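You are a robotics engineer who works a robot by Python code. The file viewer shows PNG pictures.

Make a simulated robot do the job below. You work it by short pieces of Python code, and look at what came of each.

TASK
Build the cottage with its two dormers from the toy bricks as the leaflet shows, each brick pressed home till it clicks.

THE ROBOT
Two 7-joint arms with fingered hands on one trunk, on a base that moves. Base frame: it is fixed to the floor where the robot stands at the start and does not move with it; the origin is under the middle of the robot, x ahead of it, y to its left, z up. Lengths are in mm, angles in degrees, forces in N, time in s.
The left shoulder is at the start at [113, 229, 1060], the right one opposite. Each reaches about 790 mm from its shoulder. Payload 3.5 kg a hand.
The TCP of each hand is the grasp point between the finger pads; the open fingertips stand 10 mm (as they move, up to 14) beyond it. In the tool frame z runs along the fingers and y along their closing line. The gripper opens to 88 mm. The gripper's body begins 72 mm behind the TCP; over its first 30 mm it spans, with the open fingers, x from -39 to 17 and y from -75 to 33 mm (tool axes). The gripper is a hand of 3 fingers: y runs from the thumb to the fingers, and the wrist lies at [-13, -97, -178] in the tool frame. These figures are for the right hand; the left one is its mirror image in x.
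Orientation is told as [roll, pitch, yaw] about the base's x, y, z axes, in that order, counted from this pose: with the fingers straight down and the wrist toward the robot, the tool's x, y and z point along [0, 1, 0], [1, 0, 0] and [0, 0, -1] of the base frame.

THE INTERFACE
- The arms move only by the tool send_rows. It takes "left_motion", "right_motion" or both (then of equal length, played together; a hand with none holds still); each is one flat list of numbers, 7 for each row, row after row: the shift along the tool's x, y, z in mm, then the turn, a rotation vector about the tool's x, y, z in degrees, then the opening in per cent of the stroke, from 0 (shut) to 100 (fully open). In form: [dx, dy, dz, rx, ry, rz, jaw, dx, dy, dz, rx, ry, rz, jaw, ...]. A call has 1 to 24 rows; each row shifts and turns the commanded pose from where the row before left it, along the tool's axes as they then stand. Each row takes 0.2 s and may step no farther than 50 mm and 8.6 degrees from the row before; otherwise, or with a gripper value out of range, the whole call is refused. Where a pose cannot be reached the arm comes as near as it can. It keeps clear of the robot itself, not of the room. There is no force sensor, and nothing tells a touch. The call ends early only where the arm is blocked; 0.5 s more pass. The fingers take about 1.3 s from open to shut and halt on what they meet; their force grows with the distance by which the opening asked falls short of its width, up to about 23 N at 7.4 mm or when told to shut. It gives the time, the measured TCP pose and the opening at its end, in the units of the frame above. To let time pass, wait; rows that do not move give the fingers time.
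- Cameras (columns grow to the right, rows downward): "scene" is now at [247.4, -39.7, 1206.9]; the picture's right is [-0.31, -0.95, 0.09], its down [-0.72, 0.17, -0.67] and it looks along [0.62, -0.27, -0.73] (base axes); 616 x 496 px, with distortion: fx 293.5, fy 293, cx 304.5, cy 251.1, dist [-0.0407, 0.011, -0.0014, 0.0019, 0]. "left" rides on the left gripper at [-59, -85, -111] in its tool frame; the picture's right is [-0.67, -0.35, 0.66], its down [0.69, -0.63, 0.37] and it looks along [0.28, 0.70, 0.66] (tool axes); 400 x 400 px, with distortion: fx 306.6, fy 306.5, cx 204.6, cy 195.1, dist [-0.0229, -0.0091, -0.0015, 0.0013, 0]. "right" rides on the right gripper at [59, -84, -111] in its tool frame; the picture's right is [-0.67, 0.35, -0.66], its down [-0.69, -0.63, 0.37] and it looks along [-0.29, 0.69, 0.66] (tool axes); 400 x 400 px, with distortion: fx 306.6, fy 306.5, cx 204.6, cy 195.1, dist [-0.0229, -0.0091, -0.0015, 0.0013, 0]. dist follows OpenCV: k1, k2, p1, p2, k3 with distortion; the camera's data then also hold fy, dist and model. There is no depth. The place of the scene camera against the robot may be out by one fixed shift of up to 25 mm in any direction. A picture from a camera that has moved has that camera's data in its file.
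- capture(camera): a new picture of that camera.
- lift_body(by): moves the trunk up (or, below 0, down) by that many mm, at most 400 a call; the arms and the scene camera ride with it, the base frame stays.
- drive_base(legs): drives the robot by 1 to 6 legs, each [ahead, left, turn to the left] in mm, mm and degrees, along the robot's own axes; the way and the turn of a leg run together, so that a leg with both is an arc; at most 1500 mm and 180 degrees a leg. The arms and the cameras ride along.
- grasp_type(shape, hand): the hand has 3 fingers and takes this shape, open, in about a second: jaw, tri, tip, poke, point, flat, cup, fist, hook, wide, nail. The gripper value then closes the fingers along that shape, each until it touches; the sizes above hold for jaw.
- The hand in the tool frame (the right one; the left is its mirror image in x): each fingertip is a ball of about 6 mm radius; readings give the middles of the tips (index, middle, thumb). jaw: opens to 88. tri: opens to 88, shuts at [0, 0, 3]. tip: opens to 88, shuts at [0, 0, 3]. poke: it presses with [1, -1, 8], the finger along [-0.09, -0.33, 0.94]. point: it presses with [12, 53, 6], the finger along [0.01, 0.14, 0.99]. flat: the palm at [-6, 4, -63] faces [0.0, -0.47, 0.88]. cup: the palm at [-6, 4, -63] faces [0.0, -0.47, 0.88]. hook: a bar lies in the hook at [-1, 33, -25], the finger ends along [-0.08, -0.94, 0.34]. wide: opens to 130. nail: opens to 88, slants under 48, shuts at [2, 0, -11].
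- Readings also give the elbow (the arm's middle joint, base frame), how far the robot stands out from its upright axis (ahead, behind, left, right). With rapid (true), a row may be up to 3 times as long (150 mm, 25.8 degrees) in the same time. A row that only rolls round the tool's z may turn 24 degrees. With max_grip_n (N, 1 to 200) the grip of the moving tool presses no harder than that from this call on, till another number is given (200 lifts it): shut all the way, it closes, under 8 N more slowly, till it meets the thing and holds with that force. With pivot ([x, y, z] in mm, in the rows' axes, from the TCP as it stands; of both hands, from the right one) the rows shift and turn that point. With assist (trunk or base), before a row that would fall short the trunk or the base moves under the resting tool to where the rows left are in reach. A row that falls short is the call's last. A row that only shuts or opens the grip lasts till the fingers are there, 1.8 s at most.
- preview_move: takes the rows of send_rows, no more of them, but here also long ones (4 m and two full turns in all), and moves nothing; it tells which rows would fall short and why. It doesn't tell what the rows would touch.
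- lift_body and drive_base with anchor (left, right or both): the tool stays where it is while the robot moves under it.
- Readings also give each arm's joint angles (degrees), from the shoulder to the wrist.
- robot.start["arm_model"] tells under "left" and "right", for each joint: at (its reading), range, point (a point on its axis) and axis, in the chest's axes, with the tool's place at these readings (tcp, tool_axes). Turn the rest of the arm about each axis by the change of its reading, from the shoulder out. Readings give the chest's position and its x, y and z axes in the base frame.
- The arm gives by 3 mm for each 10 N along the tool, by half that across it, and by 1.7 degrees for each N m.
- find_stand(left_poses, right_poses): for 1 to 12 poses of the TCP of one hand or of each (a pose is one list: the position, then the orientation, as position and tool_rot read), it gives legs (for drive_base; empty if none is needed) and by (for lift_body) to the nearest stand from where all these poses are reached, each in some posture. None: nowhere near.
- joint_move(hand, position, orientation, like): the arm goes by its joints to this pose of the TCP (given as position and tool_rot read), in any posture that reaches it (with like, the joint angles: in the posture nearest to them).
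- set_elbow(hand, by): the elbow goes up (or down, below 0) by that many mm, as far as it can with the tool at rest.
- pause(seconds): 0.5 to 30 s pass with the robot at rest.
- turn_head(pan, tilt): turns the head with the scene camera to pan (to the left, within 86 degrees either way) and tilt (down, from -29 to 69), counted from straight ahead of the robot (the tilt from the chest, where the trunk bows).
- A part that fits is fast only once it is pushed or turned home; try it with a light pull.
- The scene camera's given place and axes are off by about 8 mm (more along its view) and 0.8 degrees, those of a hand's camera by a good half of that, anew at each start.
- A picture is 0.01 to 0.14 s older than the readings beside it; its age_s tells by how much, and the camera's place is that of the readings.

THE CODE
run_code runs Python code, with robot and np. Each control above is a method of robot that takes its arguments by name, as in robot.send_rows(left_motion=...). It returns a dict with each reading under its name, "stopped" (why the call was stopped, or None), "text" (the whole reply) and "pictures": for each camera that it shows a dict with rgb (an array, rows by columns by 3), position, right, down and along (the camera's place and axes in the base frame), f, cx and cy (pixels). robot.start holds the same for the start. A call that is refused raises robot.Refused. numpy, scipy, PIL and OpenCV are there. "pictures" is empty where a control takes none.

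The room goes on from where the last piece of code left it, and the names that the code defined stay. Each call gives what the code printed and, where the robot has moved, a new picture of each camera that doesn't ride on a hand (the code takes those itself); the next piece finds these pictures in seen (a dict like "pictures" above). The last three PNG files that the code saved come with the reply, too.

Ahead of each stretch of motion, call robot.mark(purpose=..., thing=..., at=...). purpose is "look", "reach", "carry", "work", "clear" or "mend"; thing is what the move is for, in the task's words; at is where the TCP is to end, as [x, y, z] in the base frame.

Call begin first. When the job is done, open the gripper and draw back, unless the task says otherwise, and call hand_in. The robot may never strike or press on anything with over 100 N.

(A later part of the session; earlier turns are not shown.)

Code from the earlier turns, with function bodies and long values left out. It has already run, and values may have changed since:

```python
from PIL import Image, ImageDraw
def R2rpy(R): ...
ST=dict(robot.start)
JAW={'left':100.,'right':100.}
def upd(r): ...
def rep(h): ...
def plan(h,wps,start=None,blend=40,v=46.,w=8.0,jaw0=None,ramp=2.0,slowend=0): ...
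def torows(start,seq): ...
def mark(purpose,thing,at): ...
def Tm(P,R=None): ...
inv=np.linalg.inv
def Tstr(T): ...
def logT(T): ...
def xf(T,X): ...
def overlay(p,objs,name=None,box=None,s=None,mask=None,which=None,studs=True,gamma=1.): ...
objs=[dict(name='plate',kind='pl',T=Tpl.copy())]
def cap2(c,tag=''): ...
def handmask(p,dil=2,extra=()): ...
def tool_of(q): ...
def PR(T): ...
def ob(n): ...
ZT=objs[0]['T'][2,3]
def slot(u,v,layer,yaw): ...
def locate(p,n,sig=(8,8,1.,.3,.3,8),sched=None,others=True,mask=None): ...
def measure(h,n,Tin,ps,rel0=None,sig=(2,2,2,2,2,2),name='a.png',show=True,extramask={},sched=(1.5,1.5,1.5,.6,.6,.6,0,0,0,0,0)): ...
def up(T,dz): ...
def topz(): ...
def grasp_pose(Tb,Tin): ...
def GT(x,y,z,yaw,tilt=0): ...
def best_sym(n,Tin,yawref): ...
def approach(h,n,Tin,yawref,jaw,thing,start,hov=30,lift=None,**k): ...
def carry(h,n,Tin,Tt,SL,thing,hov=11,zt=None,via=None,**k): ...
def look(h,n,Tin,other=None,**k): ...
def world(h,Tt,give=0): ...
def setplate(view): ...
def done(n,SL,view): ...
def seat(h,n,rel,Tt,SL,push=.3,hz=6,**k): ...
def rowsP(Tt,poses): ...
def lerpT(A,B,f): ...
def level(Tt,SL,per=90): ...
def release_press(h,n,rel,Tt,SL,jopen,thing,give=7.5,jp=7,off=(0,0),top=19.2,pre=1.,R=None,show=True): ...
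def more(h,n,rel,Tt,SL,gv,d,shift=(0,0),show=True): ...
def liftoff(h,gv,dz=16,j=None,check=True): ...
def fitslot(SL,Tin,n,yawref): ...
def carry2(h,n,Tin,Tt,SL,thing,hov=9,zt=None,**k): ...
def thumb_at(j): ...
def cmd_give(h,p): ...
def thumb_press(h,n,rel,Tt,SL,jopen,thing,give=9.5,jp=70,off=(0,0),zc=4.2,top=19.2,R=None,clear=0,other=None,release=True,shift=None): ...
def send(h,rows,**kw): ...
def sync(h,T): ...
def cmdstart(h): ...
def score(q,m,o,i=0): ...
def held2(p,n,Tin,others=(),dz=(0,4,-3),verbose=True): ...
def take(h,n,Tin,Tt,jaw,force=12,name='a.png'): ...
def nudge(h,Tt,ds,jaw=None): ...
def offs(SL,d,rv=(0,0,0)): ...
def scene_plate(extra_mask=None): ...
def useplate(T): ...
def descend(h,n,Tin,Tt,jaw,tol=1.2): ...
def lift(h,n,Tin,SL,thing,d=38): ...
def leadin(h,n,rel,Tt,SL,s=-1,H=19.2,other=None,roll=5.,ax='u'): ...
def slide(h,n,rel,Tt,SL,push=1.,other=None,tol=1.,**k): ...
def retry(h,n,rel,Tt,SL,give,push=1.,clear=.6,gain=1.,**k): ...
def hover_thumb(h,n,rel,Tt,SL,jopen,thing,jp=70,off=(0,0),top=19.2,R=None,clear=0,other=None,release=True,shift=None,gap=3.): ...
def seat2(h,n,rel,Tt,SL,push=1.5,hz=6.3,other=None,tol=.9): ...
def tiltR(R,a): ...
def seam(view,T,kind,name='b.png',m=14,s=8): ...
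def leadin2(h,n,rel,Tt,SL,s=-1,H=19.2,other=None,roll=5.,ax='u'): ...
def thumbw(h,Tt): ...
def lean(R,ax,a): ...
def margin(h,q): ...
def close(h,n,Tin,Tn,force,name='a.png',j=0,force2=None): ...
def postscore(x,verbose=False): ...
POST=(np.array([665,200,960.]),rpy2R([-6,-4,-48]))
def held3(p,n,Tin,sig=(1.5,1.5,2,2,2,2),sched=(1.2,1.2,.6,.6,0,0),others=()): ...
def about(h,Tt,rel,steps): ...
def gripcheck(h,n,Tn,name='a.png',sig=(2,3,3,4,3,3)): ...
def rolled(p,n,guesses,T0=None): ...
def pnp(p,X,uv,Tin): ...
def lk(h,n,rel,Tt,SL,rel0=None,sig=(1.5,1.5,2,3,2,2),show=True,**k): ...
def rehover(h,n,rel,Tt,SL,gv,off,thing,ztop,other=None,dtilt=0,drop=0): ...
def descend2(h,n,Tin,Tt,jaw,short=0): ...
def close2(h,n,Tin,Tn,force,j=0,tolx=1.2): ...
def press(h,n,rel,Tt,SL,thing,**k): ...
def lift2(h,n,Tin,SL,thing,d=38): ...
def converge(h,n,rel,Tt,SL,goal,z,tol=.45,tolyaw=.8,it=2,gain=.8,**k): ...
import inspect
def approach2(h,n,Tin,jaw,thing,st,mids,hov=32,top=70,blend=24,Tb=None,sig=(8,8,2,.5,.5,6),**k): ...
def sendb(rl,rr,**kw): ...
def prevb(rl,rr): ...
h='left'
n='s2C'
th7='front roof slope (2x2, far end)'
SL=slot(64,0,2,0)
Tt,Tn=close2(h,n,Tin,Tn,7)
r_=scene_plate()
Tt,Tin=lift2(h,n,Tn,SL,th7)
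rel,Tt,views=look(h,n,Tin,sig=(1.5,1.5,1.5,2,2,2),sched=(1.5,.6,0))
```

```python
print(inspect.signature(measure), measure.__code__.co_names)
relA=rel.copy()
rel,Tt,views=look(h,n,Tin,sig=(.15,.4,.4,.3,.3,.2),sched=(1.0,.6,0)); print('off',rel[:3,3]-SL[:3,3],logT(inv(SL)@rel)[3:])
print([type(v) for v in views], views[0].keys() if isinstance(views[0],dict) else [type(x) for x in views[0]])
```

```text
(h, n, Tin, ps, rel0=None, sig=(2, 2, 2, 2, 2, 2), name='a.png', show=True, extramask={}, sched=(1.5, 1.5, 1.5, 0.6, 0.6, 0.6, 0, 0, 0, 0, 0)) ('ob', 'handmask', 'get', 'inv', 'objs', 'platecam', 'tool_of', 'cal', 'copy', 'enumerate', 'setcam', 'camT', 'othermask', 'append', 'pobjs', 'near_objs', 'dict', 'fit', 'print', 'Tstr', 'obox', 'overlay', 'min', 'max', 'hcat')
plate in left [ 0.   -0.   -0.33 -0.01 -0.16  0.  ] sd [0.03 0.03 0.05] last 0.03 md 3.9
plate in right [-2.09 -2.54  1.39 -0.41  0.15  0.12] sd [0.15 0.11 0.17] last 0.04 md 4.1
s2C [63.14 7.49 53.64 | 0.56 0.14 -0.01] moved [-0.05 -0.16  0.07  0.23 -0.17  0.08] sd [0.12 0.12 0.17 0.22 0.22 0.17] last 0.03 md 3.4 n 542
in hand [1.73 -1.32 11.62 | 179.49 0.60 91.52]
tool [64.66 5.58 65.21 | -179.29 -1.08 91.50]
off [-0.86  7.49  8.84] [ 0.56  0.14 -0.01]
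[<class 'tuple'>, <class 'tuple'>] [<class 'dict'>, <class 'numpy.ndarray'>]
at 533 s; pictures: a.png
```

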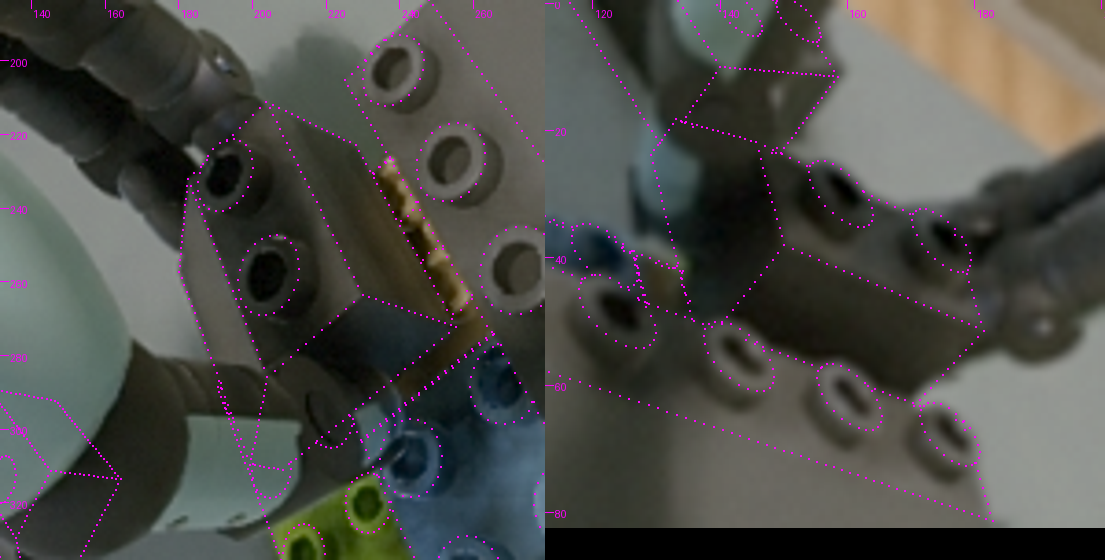

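```python
Tin=inv(Tt)@rel; TIGHT=(.2,.5,.5,.4,.4,.3)
sync(h,objs[0]['T']@Tt)
about(h,Tt,rel,[(.3,-2.6,-.5,0),(.3,-2.8,-.8,0),(.1,-1.2,-.6,0)])
rel,Tt,views=lk(h,n,rel,Tt,SL,sig=TIGHT)
```

```text
left t 533.5 P [752.5, 33.3, 897.0] rot [1.1, 0.7, 18.9] w 27.2 tips [[-4.5, 17.7, 3.5], [8.6, 19.0, 3.0], [-0.2, -22.4, 2.2]] q [109.5, 61.7, -82.4, 118.0, 98.7, -107.4, 134.9] stopped None
plate in left [ 0.57  0.83 -0.33 -0.07 -0.12 -0.13] sd [0.04 0.03 0.05] last 0.03 md 3.8
plate in right [-1.83 -2.51  1.11 -0.44  0.16  0.05] sd [0.14 0.11 0.16] last 0.02 md 4.1
s2C [62.87 -0.25 52.66 | 0.97 0.04 0.04] moved [-0.07 -0.18  0.39  0.38 -0.13  0.02] sd [0.16 0.17 0.22 0.27 0.3  0.26] last 0.02 md 4.1 n 333
in hand [1.55 -1.40 11.23 | 179.87 0.72 91.49]
tool [64.46 -1.98 63.84 | -179.27 -1.12 91.54]
off [-1.13 -0.25  7.86] [0.97 0.04 0.04]
plate [690.97 17.83 831.51 | -0.07 -0.12 17.35]
at 534 s; pictures: scene, a.png
```

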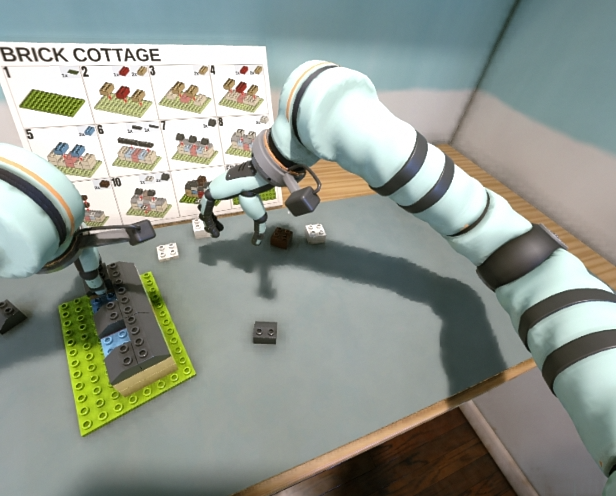

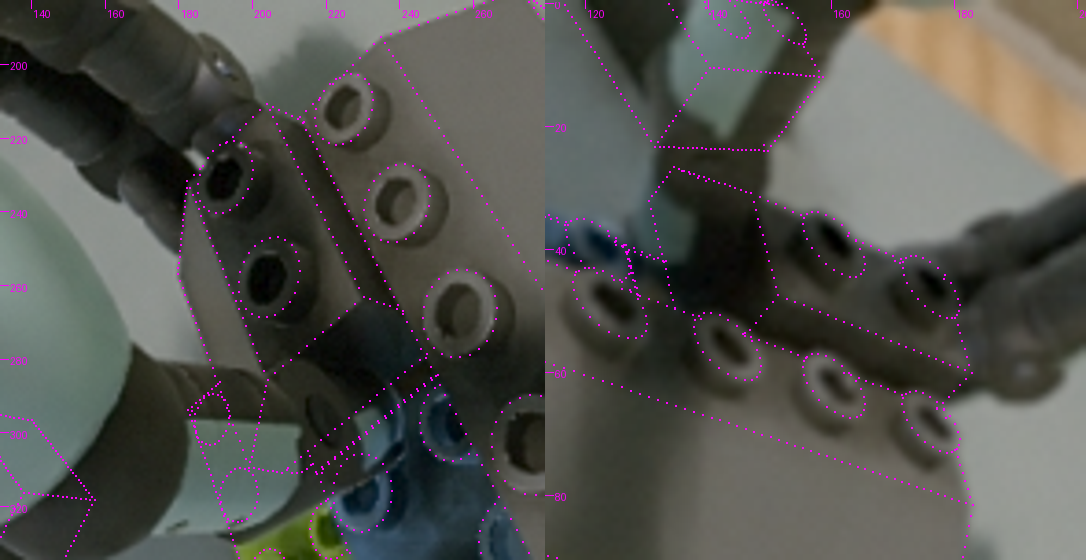

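```python
about(h,Tt,rel,[(1.1,.15,-.9,-.5,0,0),(.1,0,-1.3,0)])
rel,Tt,views=lk(h,n,rel,Tt,SL,sig=TIGHT)
```

```text
left t 534.8 P [753.4, 33.6, 893.6] rot [0.4, 0.6, 18.8] w 27.2 tips [[-4.5, 17.7, 3.5], [8.6, 19.0, 3.0], [-0.2, -22.4, 2.2]] q [108.7, 62.1, -82.1, 118.1, 97.5, -106.5, 134.6] stopped None
plate in left [ 0.26 -0.74 -0.08 -0.01 -0.09 -0.21] sd [0.04 0.03 0.05] last 0.03 md 3.6
plate in right [-2.24 -3.62  1.25 -0.41  0.15  0.03] sd [0.14 0.11 0.17] last 0.03 md 3.7
s2C [64.06 0.32 49.95 | 0.36 -0.02 0.09] moved [-0.08  0.1  -0.01  0.09 -0.01 -0.09] sd [0.16 0.17 0.21 0.27 0.3  0.26] last 0.01 md 3.8 n 287
in hand [1.65 -1.48 11.25 | 179.95 0.73 91.58]
tool [65.73 -1.37 61.16 | -179.30 -0.43 91.67]
off [0.06 0.32 5.15] [ 0.36 -0.02  0.09]
plate [691.43 17.20 831.77 | -0.01 -0.09 17.14]
at 535 s; pictures: scene, a.png
```

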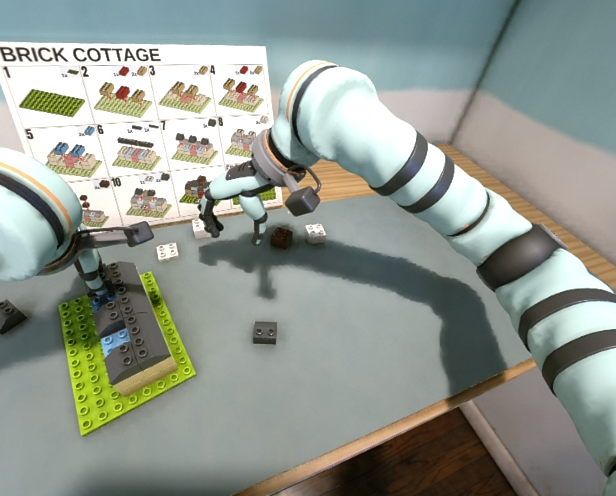

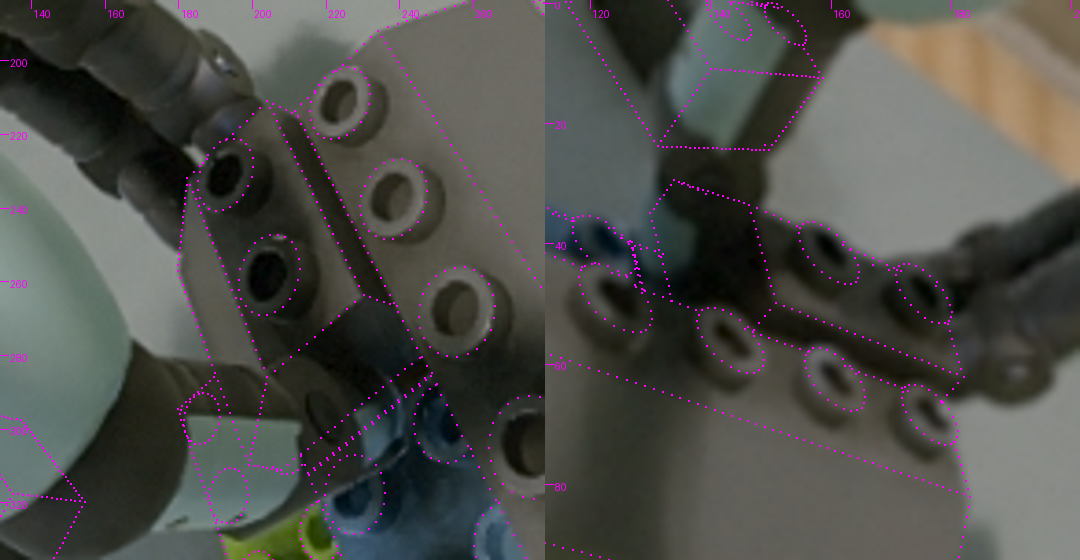

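```python
about(h,Tt,rel,[(0,-.25,-1.7,0),(0,0,-1.6,0)])
rel,Tt,views=lk(h,n,rel,Tt,SL,sig=(.4,.6,1,.8,.8,.5))
print(xf(Tt,ST[h+'_fingertips'])-SL[:3,3])
```

```text
left t 535.3 P [754.0, 34.6, 891.5] rot [0.4, 0.6, 18.8] w 27.2 tips [[-4.5, 17.7, 3.5], [8.6, 19.0, 3.0], [-0.2, -22.4, 2.2]] q [108.5, 62.0, -82.2, 118.1, 97.1, -106.3, 134.7] stopped None
plate in left [-0.86  1.37 -0.93 -0.03 -0.06  0.11] sd [0.04 0.03 0.05] last 0.03 md 3.6
plate in right [-2.57 -2.89  1.31 -0.41  0.11  0.26] sd [0.14 0.11 0.17] last 0.01 md 3.8
s2C [64.28 0.35 48.24 | 1.02 -0.18 0.16] moved [-0.05  0.14  0.38  0.67 -0.09  0.07] sd [0.26 0.23 0.27 0.39 0.49 0.38] last 0.04 md 4.0 n 244
in hand [1.79 -1.53 10.87 | -179.38 0.81 91.52]
tool [65.98 -1.47 59.07 | -179.37 -0.41 91.68]
off [0.28 0.35 3.44] [ 1.02 -0.17  0.16]
plate [690.20 18.25 830.91 | -0.03 -0.06 17.25]
[[ 19.76  -5.43  10.54]
 [ 20.68   7.7   11.12]
 [-20.43  -2.32  12.31]]
at 535 s; pictures: scene, a.png
```

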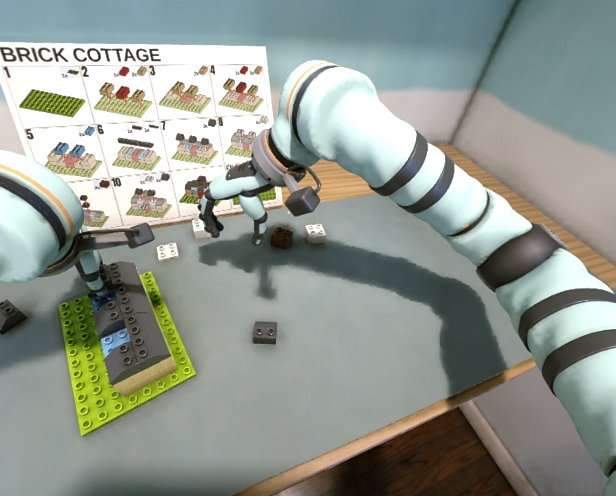

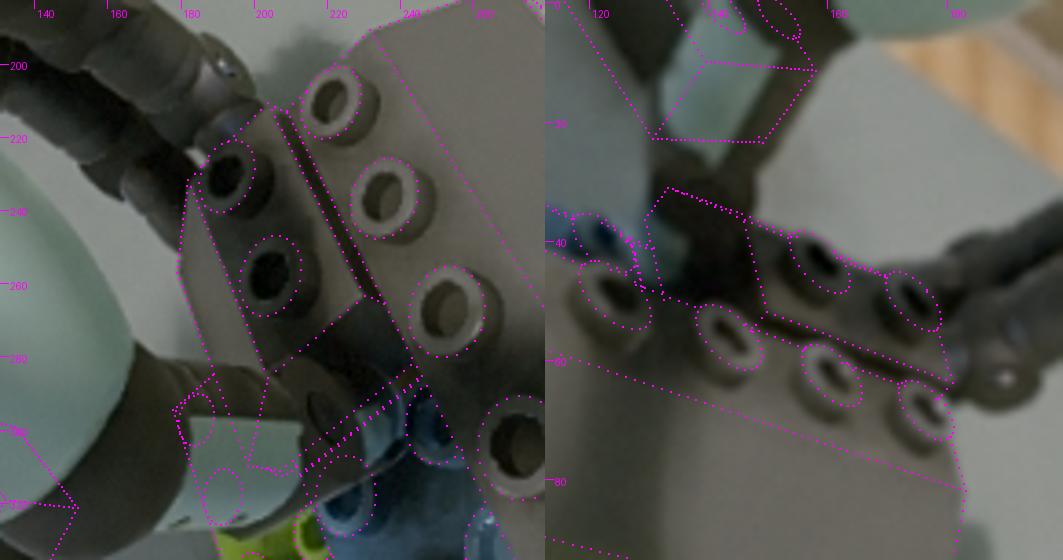

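```python
sync(h,objs[0]['T']@Tt)
rel,Tt,views=hover_thumb(h,n,rel,Tt,SL,47,th7,R=tiltR(level(Tt,SL),8),off=(2,-2.5))
print(thumbw(h,Tt)-SL[:3,3],xf(Tt,ST[h+'_fingertips'])-SL[:3,3])
```

```text
left t 538.2 P [786.0, 45.7, 919.3] rot [0.3, -8.1, 17.0] w 60.3 tips [[-5.4, 36.6, 3.1], [9.4, 36.3, 3.1], [-0.4, -36.8, 2.7]] q [108.7, 63.1, -80.9, 116.4, 89.3, -106.0, 130.4] stopped None
plate in left [-0.52 -1.48 -0.87 -0.07  0.    0.14] sd [0.05 0.05 0.08] last 0.02 md 3.4
plate in right [-1.65 -4.24  1.29 -0.35  0.16  0.16] sd [0.14 0.11 0.16] last 0.03 md 3.9
s2C [64.16 0.31 48.08 | 0.71 -0.15 -0.29] moved [-0.12 -0.04 -0.15 -0.31  0.02 -0.45] sd [0.09 0.12 0.18 0.19 0.19 0.16] last 0.03 md 5.0 n 892
in hand [0.31 -43.21 33.55 | -179.60 -7.92 90.11]
tool [102.23 -0.32 87.36 | 171.94 -0.30 89.82]
off [ 0.16  0.31  3.28  0.71 -0.15 -0.29] thumb [ 2.18 -0.57 34.72]
[ 2.18 -0.57 34.72] [[74.89 -5.84 44.6 ]
 [74.64  8.96 44.63]
 [ 2.18 -0.57 34.72]]
at 538 s; pictures: scene, a.png
```

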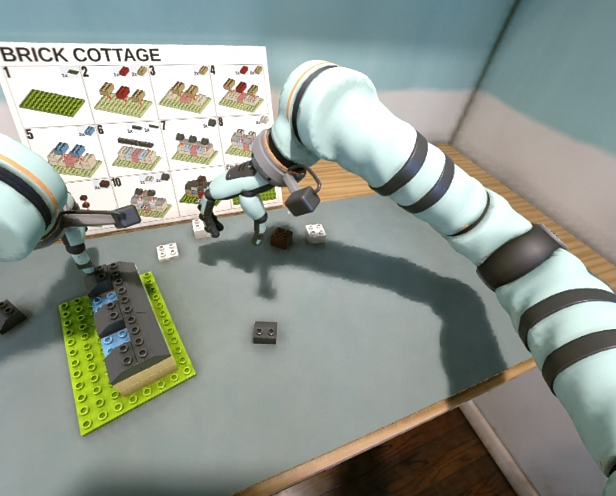

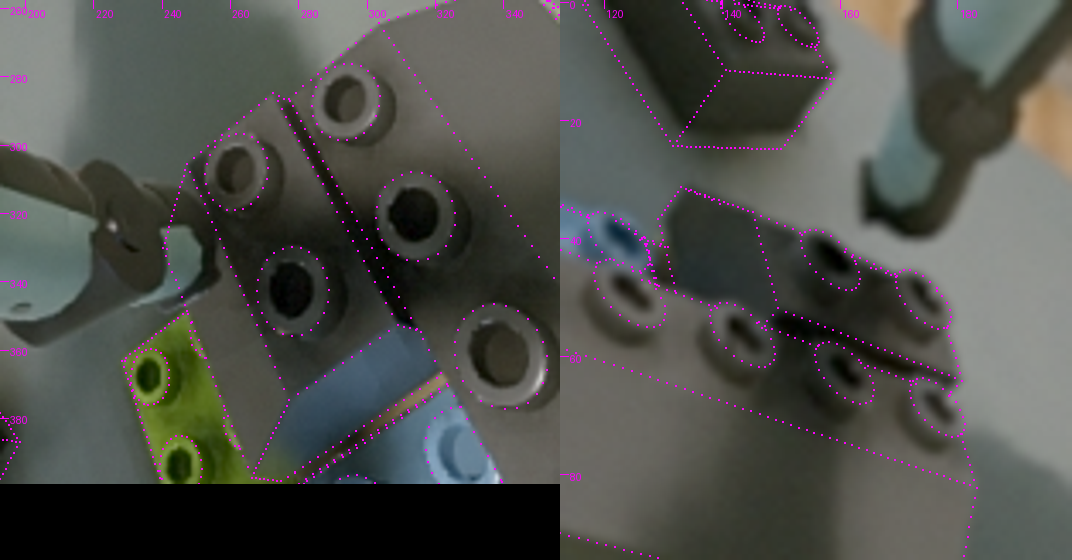

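```python
rel,Tt,views,gv=press(h,n,rel,Tt,SL,th7,off=(2.3,-3.2),give=9,zc=5.5,ff=(2,0),sched=(1.5,.6,0))
```

```text
left t 539.9 P [791.2, 41.1, 909.5] rot [0.1, -7.1, 17.1] w 61.3 tips [[-5.4, 36.6, 3.1], [8.7, 37.1, 2.7], [1.4, -38.8, 1.5]] q [107.2, 61.8, -80.8, 114.3, 88.1, -104.4, 129.2] stopped None
plate in left [ 0.41 -0.54 -0.33  0.04 -0.08 -0.01] sd [0.06 0.05 0.08] last 0.02 md 3.0
plate in right [-2.21 -4.34  0.92 -0.42  0.26  0.32] sd [0.14 0.11 0.16] last 0.04 md 4.0
s2C [63.76 0.13 45.22 | 0.37 -0.19 0.03] moved [-0.24  0.13 -0.38  0.37 -0.19  0.03] sd [0.11 0.14 0.21 0.18 0.22 0.17] last 0.04 md 5.4 n 509
in hand [5.24 -44.14 27.55 | -179.67 -6.88 89.84]
tool [104.16 -5.24 77.99 | 172.93 -0.06 89.87]
off [-0.24  0.13  0.42  0.37 -0.19  0.03] give 9.7 thumb [ 1.84 -3.75 26.93]
plate [690.75 17.85 831.52 | 0.04 -0.08 17.24]
at 540 s; pictures: scene, a.png, b.png
```

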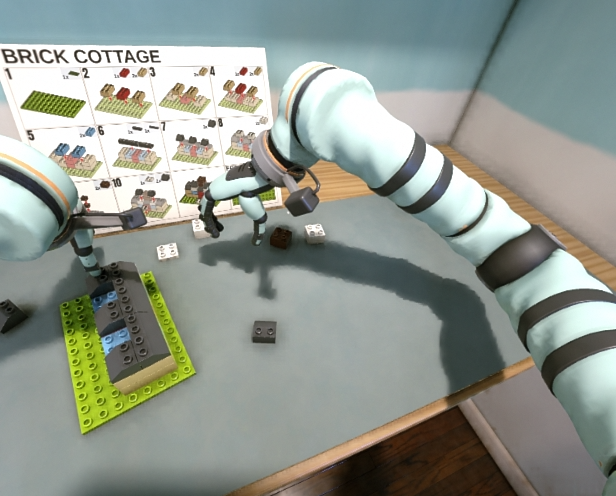

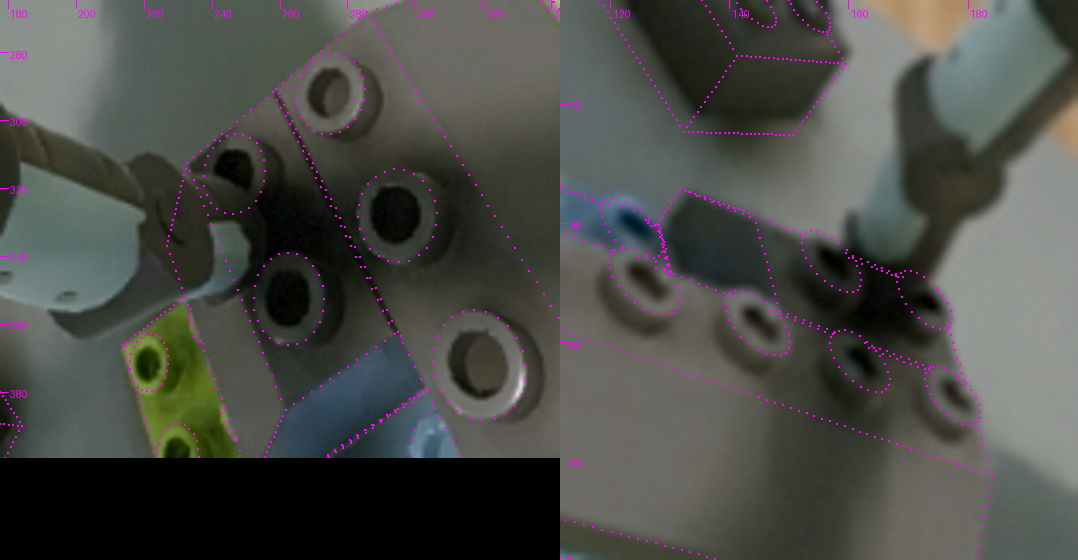

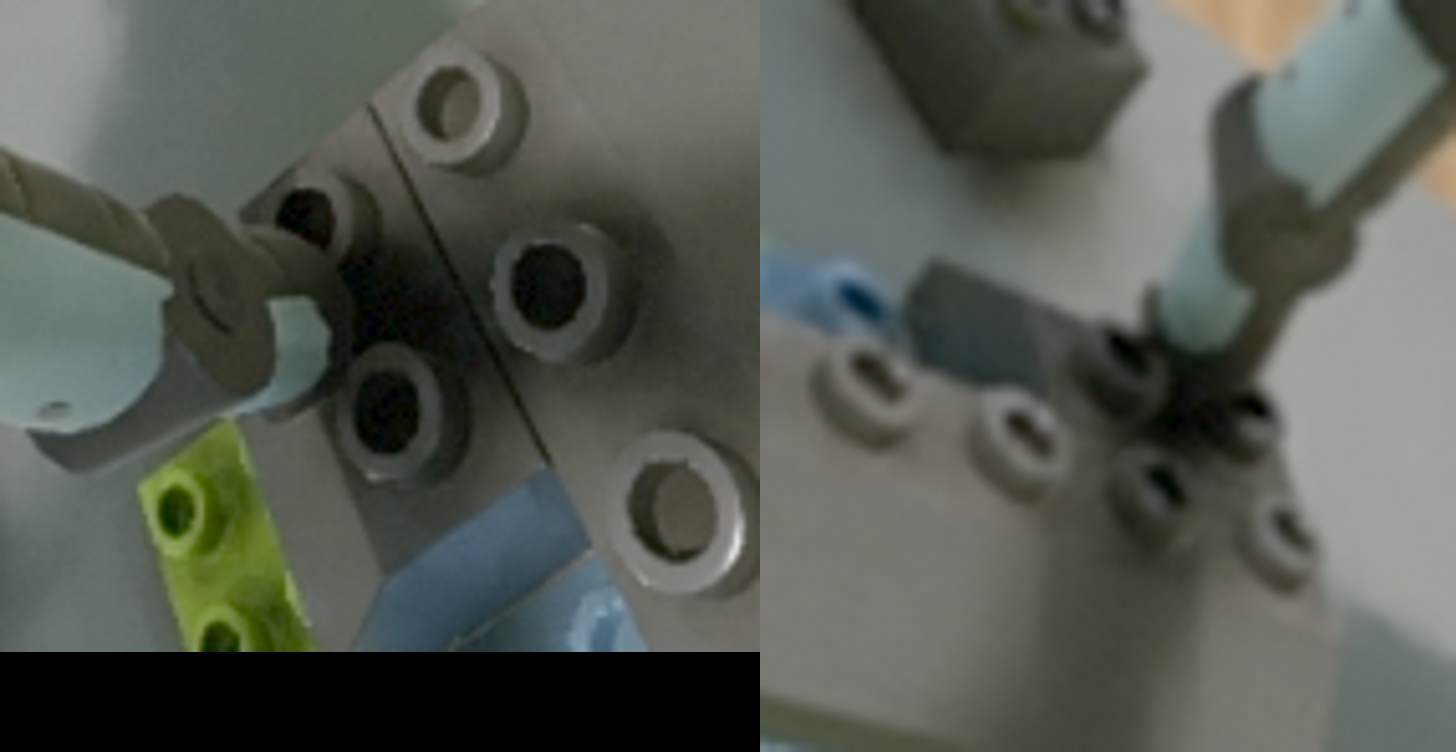

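```python
done(n,SL,views[0])
th8='white 2x2 brick (dormer front)'
TIPW=GT(-11,-1,18.5,90)
Tb=ob('whA')['T']@Tm([0,0,0],90); P,R=PR(Tb@inv(TIPW)); print(P,R2rpy(R))
mark('reach',th8,P)
r=upd(robot.grasp_type(shape='tip',hand='right')); JAW['right']=100.; rep('right'); print(r['text'][:1500])
p2=cap2('right','tip'); Image.fromarray(p2['rgb']).resize((800,800)).save('b.png')
```

```text
plate [690.75 17.85 831.52 | 0.04 -0.08 17.24]
[ 872.85 -102.81  850.35] [-0.    0.   92.87]
right t 540.8 P [755.7, -151.6, 935.7] rot [0.0, -0.3, 59.7] w 84.7 tips [[0.1, 46.7, 2.3], [-7.5, -3.4, -37.1], [0.7, -50.7, 1.3]] q [82.6, 45.6, -37.6, 102.4, 106.6, -96.4, 36.4] stopped None
clock: 540.8
left_position: [790.9, 41.4, 909.8]
left_tool_rot: [0.0, -7.0, 16.8]
left_gripper_width: 63.0
left_shape: jaw
left_fingertips: [[-5.4, 36.6, 3.1], [8.7, 37.1, 2.7], [0.7, -37.4, 2.7]]
left_joint angles: [107.3, 61.9, -80.8, 114.4, 88.2, -104.4, 129.0]
left_elbow: [571.2, 287.2, 1106.9]
right_position: [755.7, -151.6, 935.7]
right_tool_rot: [0.0, -0.3, 59.7]
right_gripper_width: 84.7
right_shape: tip
right_fingertips: [[0.1, 46.7, 2.3], [-7.5, -3.4, -37.1], [0.7, -50.7, 1.3]]
right_joint angles: [82.6, 45.6, -37.6, 102.4, 106.6, -96.4, 36.4]
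right_elbow: [588.5, -465.7, 986.8]
trunk travel left (down, up): [-126.0, 329.0]
robot x, y, heading: [203.0, -107.3, -0.1]
stands out: [641.0, 262.0, 459.0, 434.0]
chest position: [260.6, -107.2, 1038.7]
chest axes: [[0.9592, 0.0002, -0.2826], [-0.0001, 1.0, 0.0002], [0.2826, -0.0002, 0.9592]]
head pan, tilt: [-18.6, 31.8]
at 541 s; pictures: scene, b.png
```

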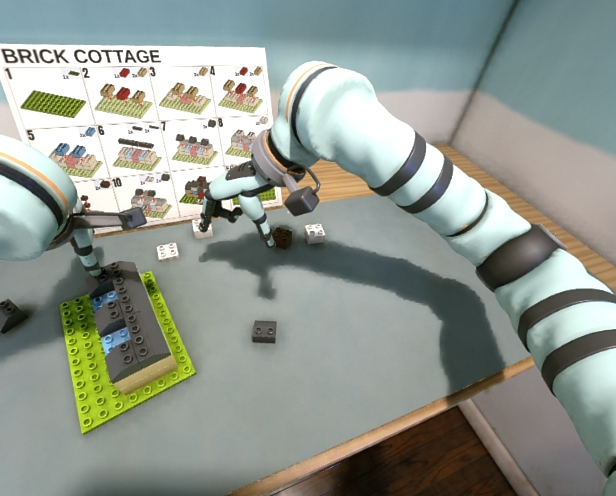

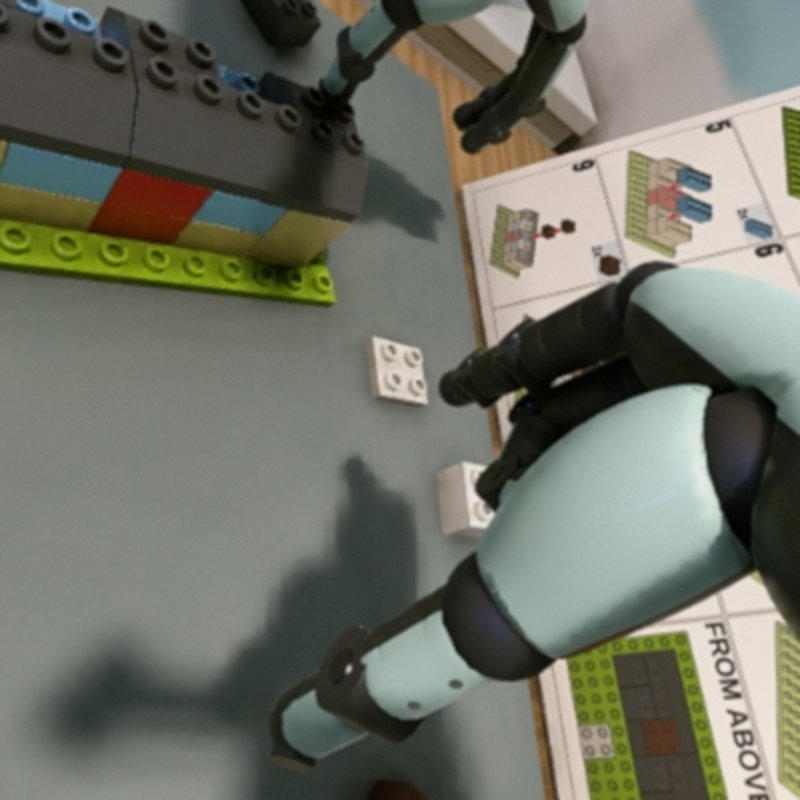

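```python
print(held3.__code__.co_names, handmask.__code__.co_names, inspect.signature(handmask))
sR=cmdstart('right'); sL=cmdstart('left')
s,seq=plan('right',[(P+[-8,0,80],R,52),(P+[0,0,30],R,52)],start=sR,blend=40,slowend=.5,v=32); rr=torows(s,seq)
s,seq=plan('left',[(sL[0]+[0,0,55],None,None),(POST[0],POST[1],70)],start=sL,blend=24,v=36); rl=torows(s,seq)
t=prevb(rl,rr); print(len(rl),len(rr),t[:200]); assert t.startswith('every row')
h='right'; n='whA'; ob(n)['T']=Tb
sendb(rl,rr)
p=cap2(h,'over '+n); q,o=locate(p,n,sig=(8,8,2,.5,.5,6)); ob(n)['T']=o[0]['T']; print(Tstr(o[0]['T'])); overlay(q,o,'a.png',which=[0],s=3.5,gamma=.9); Tt=tool_of(q)
p2=cap2('left','post'); Image.fromarray(p2['rgb'][:240,150:]).resize((1250,1200),Image.BICUBIC).save('b.png')
```

```text
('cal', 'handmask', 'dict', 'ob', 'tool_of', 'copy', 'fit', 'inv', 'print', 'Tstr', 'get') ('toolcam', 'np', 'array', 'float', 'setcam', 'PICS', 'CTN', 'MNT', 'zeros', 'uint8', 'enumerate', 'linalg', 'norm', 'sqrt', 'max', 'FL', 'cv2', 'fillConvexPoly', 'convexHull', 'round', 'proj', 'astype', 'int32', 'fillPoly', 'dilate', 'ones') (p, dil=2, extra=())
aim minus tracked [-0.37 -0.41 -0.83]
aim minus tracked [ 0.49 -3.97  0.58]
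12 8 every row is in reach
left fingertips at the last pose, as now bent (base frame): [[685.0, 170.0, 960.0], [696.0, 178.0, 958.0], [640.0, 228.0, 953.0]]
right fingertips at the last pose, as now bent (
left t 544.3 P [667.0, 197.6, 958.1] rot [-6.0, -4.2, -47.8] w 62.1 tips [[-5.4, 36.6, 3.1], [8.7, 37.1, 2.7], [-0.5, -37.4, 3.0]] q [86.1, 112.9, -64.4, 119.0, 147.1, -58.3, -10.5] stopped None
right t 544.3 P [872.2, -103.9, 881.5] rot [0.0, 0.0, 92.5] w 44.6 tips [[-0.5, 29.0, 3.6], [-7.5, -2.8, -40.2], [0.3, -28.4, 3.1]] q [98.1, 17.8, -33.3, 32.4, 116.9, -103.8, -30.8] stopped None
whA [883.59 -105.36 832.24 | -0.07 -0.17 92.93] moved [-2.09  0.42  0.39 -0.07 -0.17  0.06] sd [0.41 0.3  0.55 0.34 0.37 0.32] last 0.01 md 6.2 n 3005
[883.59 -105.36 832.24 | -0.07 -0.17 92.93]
at 544 s; pictures: scene, a.png, b.png
```

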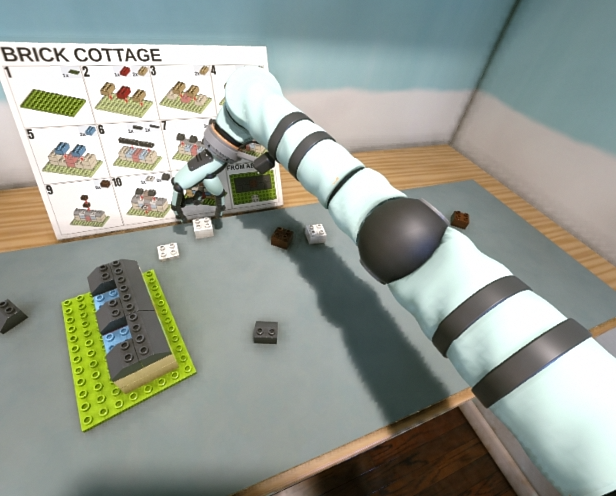

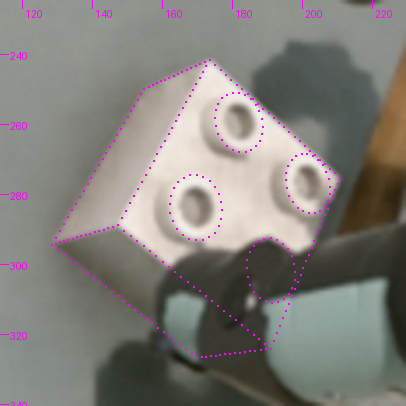

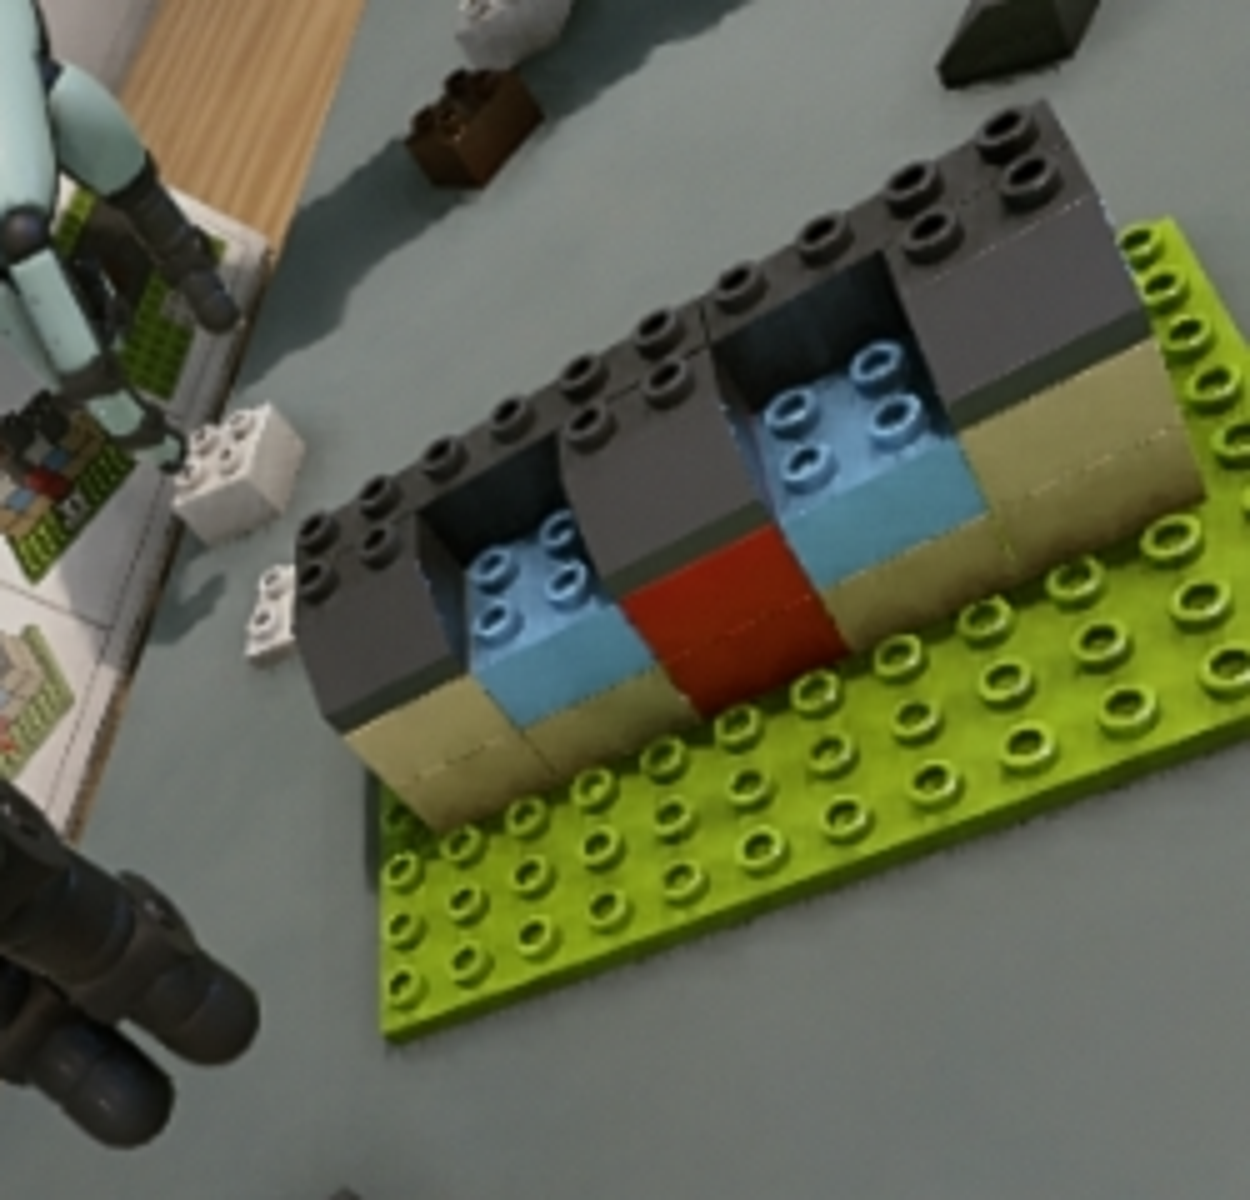

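```python
Tin=GT(-10.7,-1,18.2,90)
Tt,Tn=descend2(h,n,Tin,Tt,52)
```

```text
right t 545.5 P [873.1, -103.2, 852.3] rot [0.0, -0.2, 93.1] w 44.6 tips [[-0.5, 29.0, 3.6], [-7.5, -2.8, -40.2], [0.3, -28.4, 3.1]] q [95.7, 16.7, -33.2, 31.5, 114.9, -101.2, -34.6] stopped None
whA [884.97 -103.75 832.29 | -0.07 -0.27 93.03] moved [ 1.54 -1.46  0.04 -0.   -0.1   0.1 ] sd [0.57 0.35 0.61 0.37 0.37 0.4 ] last 0.03 md 7.7 n 3182
in tool [-12.07 -1.06 19.22 | 179.91 0.11 90.09]
tips in brick [[30.1, 11.6, 15.6], [-1.6, 4.5, 59.4], [-27.3, 12.3, 16.2]]
at 545 s; pictures: scene, a.png
```

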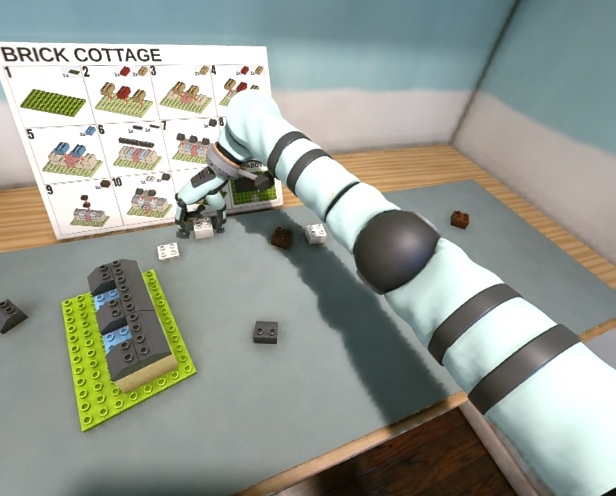

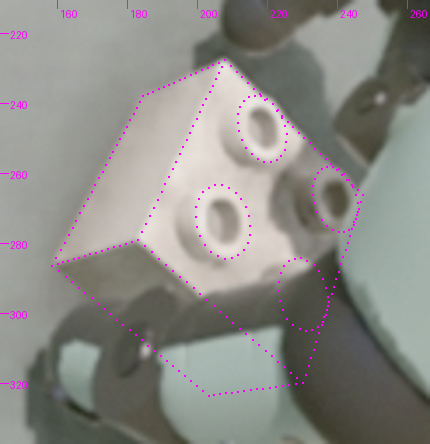

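```python
Tt,Tn=close2(h,n,Tin,Tn,7)
```

```text
right t 547.0 P [874.0, -104.2, 850.1] rot [0.0, -0.2, 93.0] w 27.9 tips [[0.3, 19.2, 2.9], [-7.4, -2.9, -44.0], [0.7, -20.8, 1.9]] q [96.3, 16.2, -33.1, 29.6, 114.8, -101.0, -35.8] stopped None
in hand [-9.19 -1.27 16.54 | -179.31 -0.43 89.70] md 7.0 sd [0.72 0.4  0.73 0.53 0.65 0.52]
tips apart 29.0 world [883.12 -105.19 833.83 | 0.70 0.30 93.43]
tips in brick [[20.4, 9.5, 13.7], [-2.1, 2.5, 60.5], [-19.6, 10.2, 14.4]]
at 547 s; pictures: scene, a.png
```

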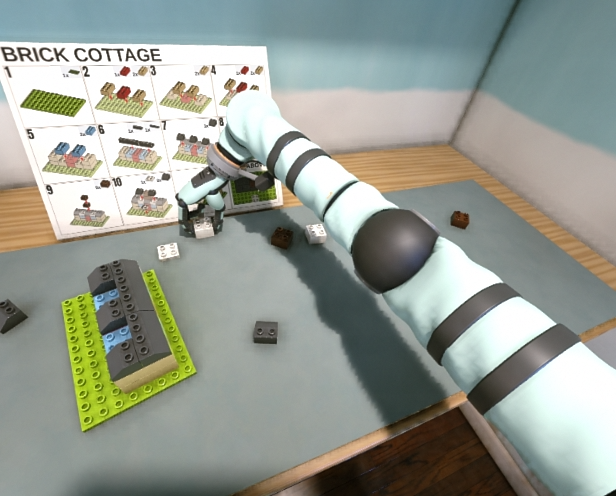

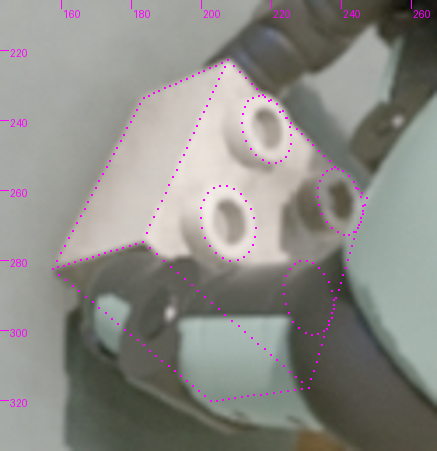

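```python
r_=scene_plate(); Tp=r_[2]; print(Tstr(Tp))
useplate(Tp)
SL=slot(32,0,2,0)
Tt,Tin=lift2(h,n,Tn,SL,th8)
```

```text
plate in scene [ 1.3  -3.51  0.22 -0.01  0.07 -0.69] sd [0.13 0.06 0.17] last 0.02 md 8.5
plate (scene) [693.01 14.87 832.08 | -0.01 0.07 16.55]
[693.01 14.87 832.08 | -0.01 0.07 16.55]
right t 548.6 P [874.3, -102.8, 888.2] rot [0.0, -0.2, 93.0] w 27.9 tips [[0.3, 19.2, 2.9], [-7.0, -2.5, -49.6], [0.7, -20.8, 1.9]] q [99.8, 16.9, -31.8, 29.1, 116.7, -105.0, -32.1] stopped None
in hand [-9.14 -1.28 16.36 | -179.29 -0.07 89.85] md 5.6 sd [0.57 0.3  0.6  0.5  0.6  0.46]
tips apart 29.1 world [882.60 -104.33 870.37 | 0.75 -0.12 93.23]
tips in brick [[20.5, 9.6, 13.4], [-1.3, 3.0, 65.9], [-19.5, 10.1, 14.3]]
moved in hand [-0.    0.05  0.18  0.02 -0.36 -0.15]
at 549 s; pictures: scene, b.png
```

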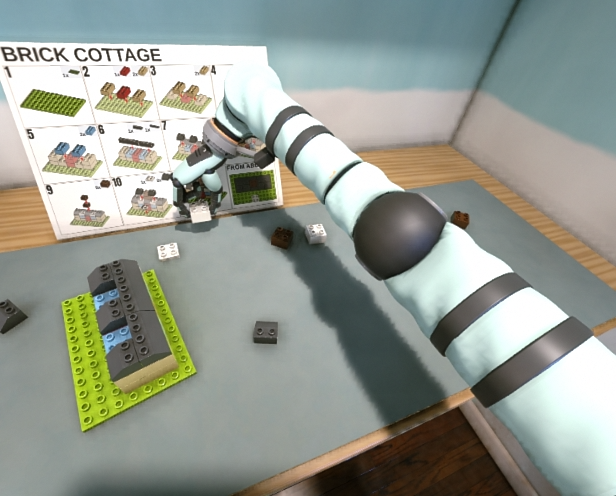

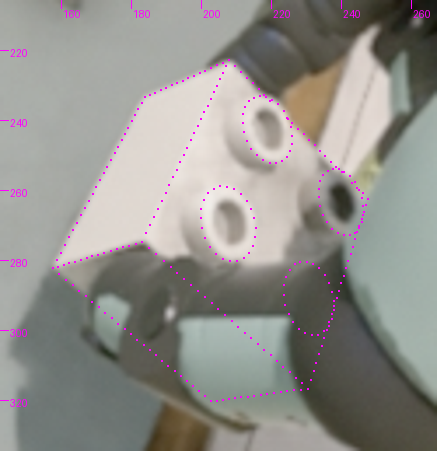

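```python
SLf=offs(SL,(0,2.5,0))
carry2(h,n,Tin,Tt,SLf,th8,hov=29,v=40)
rel,Tt,views=look(h,n,Tin,sig=(1.5,1.5,1.5,2,2,2),sched=(1.5,.6,0)); print('off',rel[:3,3]-SL[:3,3],logT(inv(SL)@rel)[3:]); setplate(views[0])
```

```text
goal [721.54  35.7  892.9 ] [-0.71 -0.07 16.4 ]
14 rows; err [1.16 0.8  1.7 ]
right t 552.6 P [722.7, 36.5, 923.6] rot [-0.7, -0.1, 16.6] w 27.8 tips [[0.3, 19.2, 2.9], [-7.0, -2.5, -49.6], [0.7, -20.8, 1.9]] q [106.8, 17.1, -62.9, 89.5, 89.7, -111.9, 110.0] stopped None
plate in right [-1.19  0.81  1.54  0.63  0.36  0.07] sd [0.07 0.05 0.13] last 0.03 md 5.5
plate in left [ 1.34  1.13  2.18  0.14 -0.07  0.07] sd [0.05 0.13 0.1 ] last 0.02 md 7.4
whA [32.10 5.00 73.79 | 1.28 0.69 -0.10] moved [-0.92  0.65  0.56  1.96  0.91 -0.29] sd [0.19 0.12 0.13 0.31 0.47 0.38] last 0.02 md 5.9 n 1122
in hand [-8.51 -2.19 15.77 | -177.33 -0.98 90.11]
tool [34.21 13.89 89.36 | 179.71 1.39 90.03]
off [ 0.1   5.   28.99] [ 1.28  0.69 -0.1 ]
plate [691.65 15.31 833.39 | 0.63 0.36 16.62]
at 553 s; pictures: scene, a.png
```

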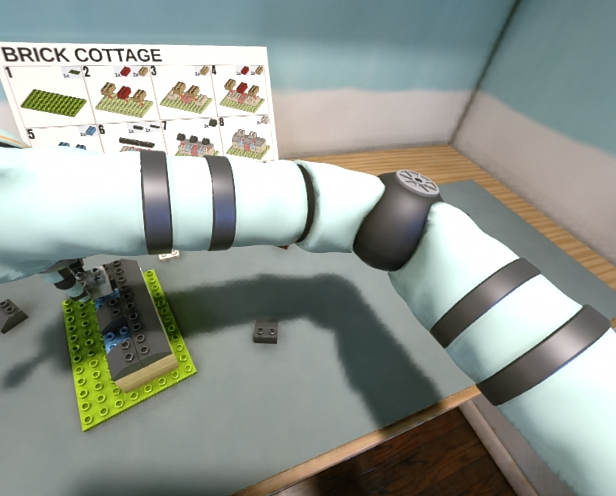

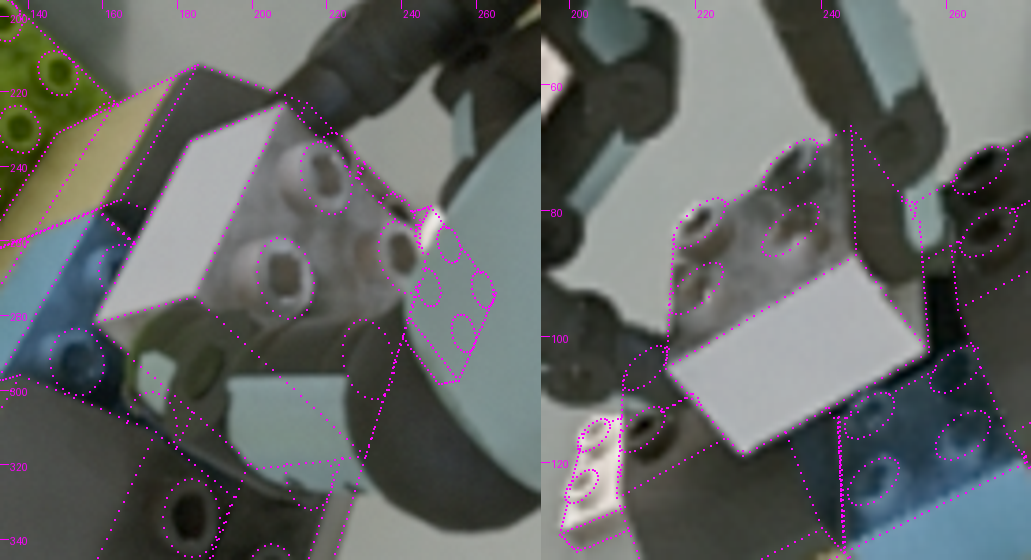

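```python
sync(h,objs[0]['T']@Tt)
rel,Tt,views=leadin2(h,n,rel,Tt,SLf,s=-1)
```

```text
right t 553.8 P [723.0, 32.9, 916.8] rot [-1.9, -5.6, 16.2] w 27.8 tips [[0.3, 19.2, 2.9], [-7.0, -2.5, -49.6], [0.7, -20.8, 1.9]] q [106.0, 18.0, -65.2, 94.0, 83.8, -112.1, 113.7] stopped None
plate in right [-1.22  0.03 -0.    0.55  0.18 -0.08] sd [0.07 0.05 0.11] last 0.01 md 5.1
plate in left [ 2.5   0.41  2.24  0.19  0.02 -0.06] sd [0.05 0.13 0.1 ] last 0.03 md 6.7
whA [33.88 1.27 68.29 | 0.09 -4.94 -0.56] moved [-0.15  0.19  0.45 -0.15 -0.2  -0.15] sd [0.22 0.13 0.17 0.35 0.56 0.41] last 0.03 md 8.4 n 1134
in hand [-8.34 -2.33 15.31 | -177.48 -0.79 90.26]
tool [34.76 10.25 83.38 | 174.28 2.44 89.48]
off [ 1.88 -1.23 23.49  0.07 -4.94 -0.56]
right t 555.3 P [723.5, 35.2, 905.9] rot [-2.0, -0.9, 16.7] w 27.9 tips [[0.3, 19.2, 2.9], [-7.0, -2.5, -49.6], [0.7, -20.8, 1.9]] q [105.5, 16.9, -64.7, 90.3, 86.9, -111.2, 110.2] stopped None
plate in right [ 0.31  0.1   0.38  0.79  0.22 -0.01] sd [0.06 0.04 0.1 ] last 0.03 md 5.1
plate in left [ 3.18  0.46  2.28  0.17 -0.04 -0.09] sd [0.05 0.13 0.1 ] last 0.04 md 7.4
whA [31.89 1.84 57.29 | -1.33 -0.28 0.11] moved [-0.09 -0.35  0.01 -1.15 -0.01  0.16] sd [0.19 0.12 0.15 0.32 0.49 0.36] last 0.01 md 6.4 n 1058
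in hand [-8.69 -2.43 15.31 | -178.63 -0.77 90.10]
tool [34.01 11.25 72.21 | 178.95 2.70 90.20]
off [-0.11 -0.66 12.49 -1.33 -0.28  0.11] bottom corners z [12.2  12.93 12.04 12.78]
plate [691.92 15.49 832.22 | 0.79 0.22 16.61]
at 555 s; pictures: scene, a.png
```

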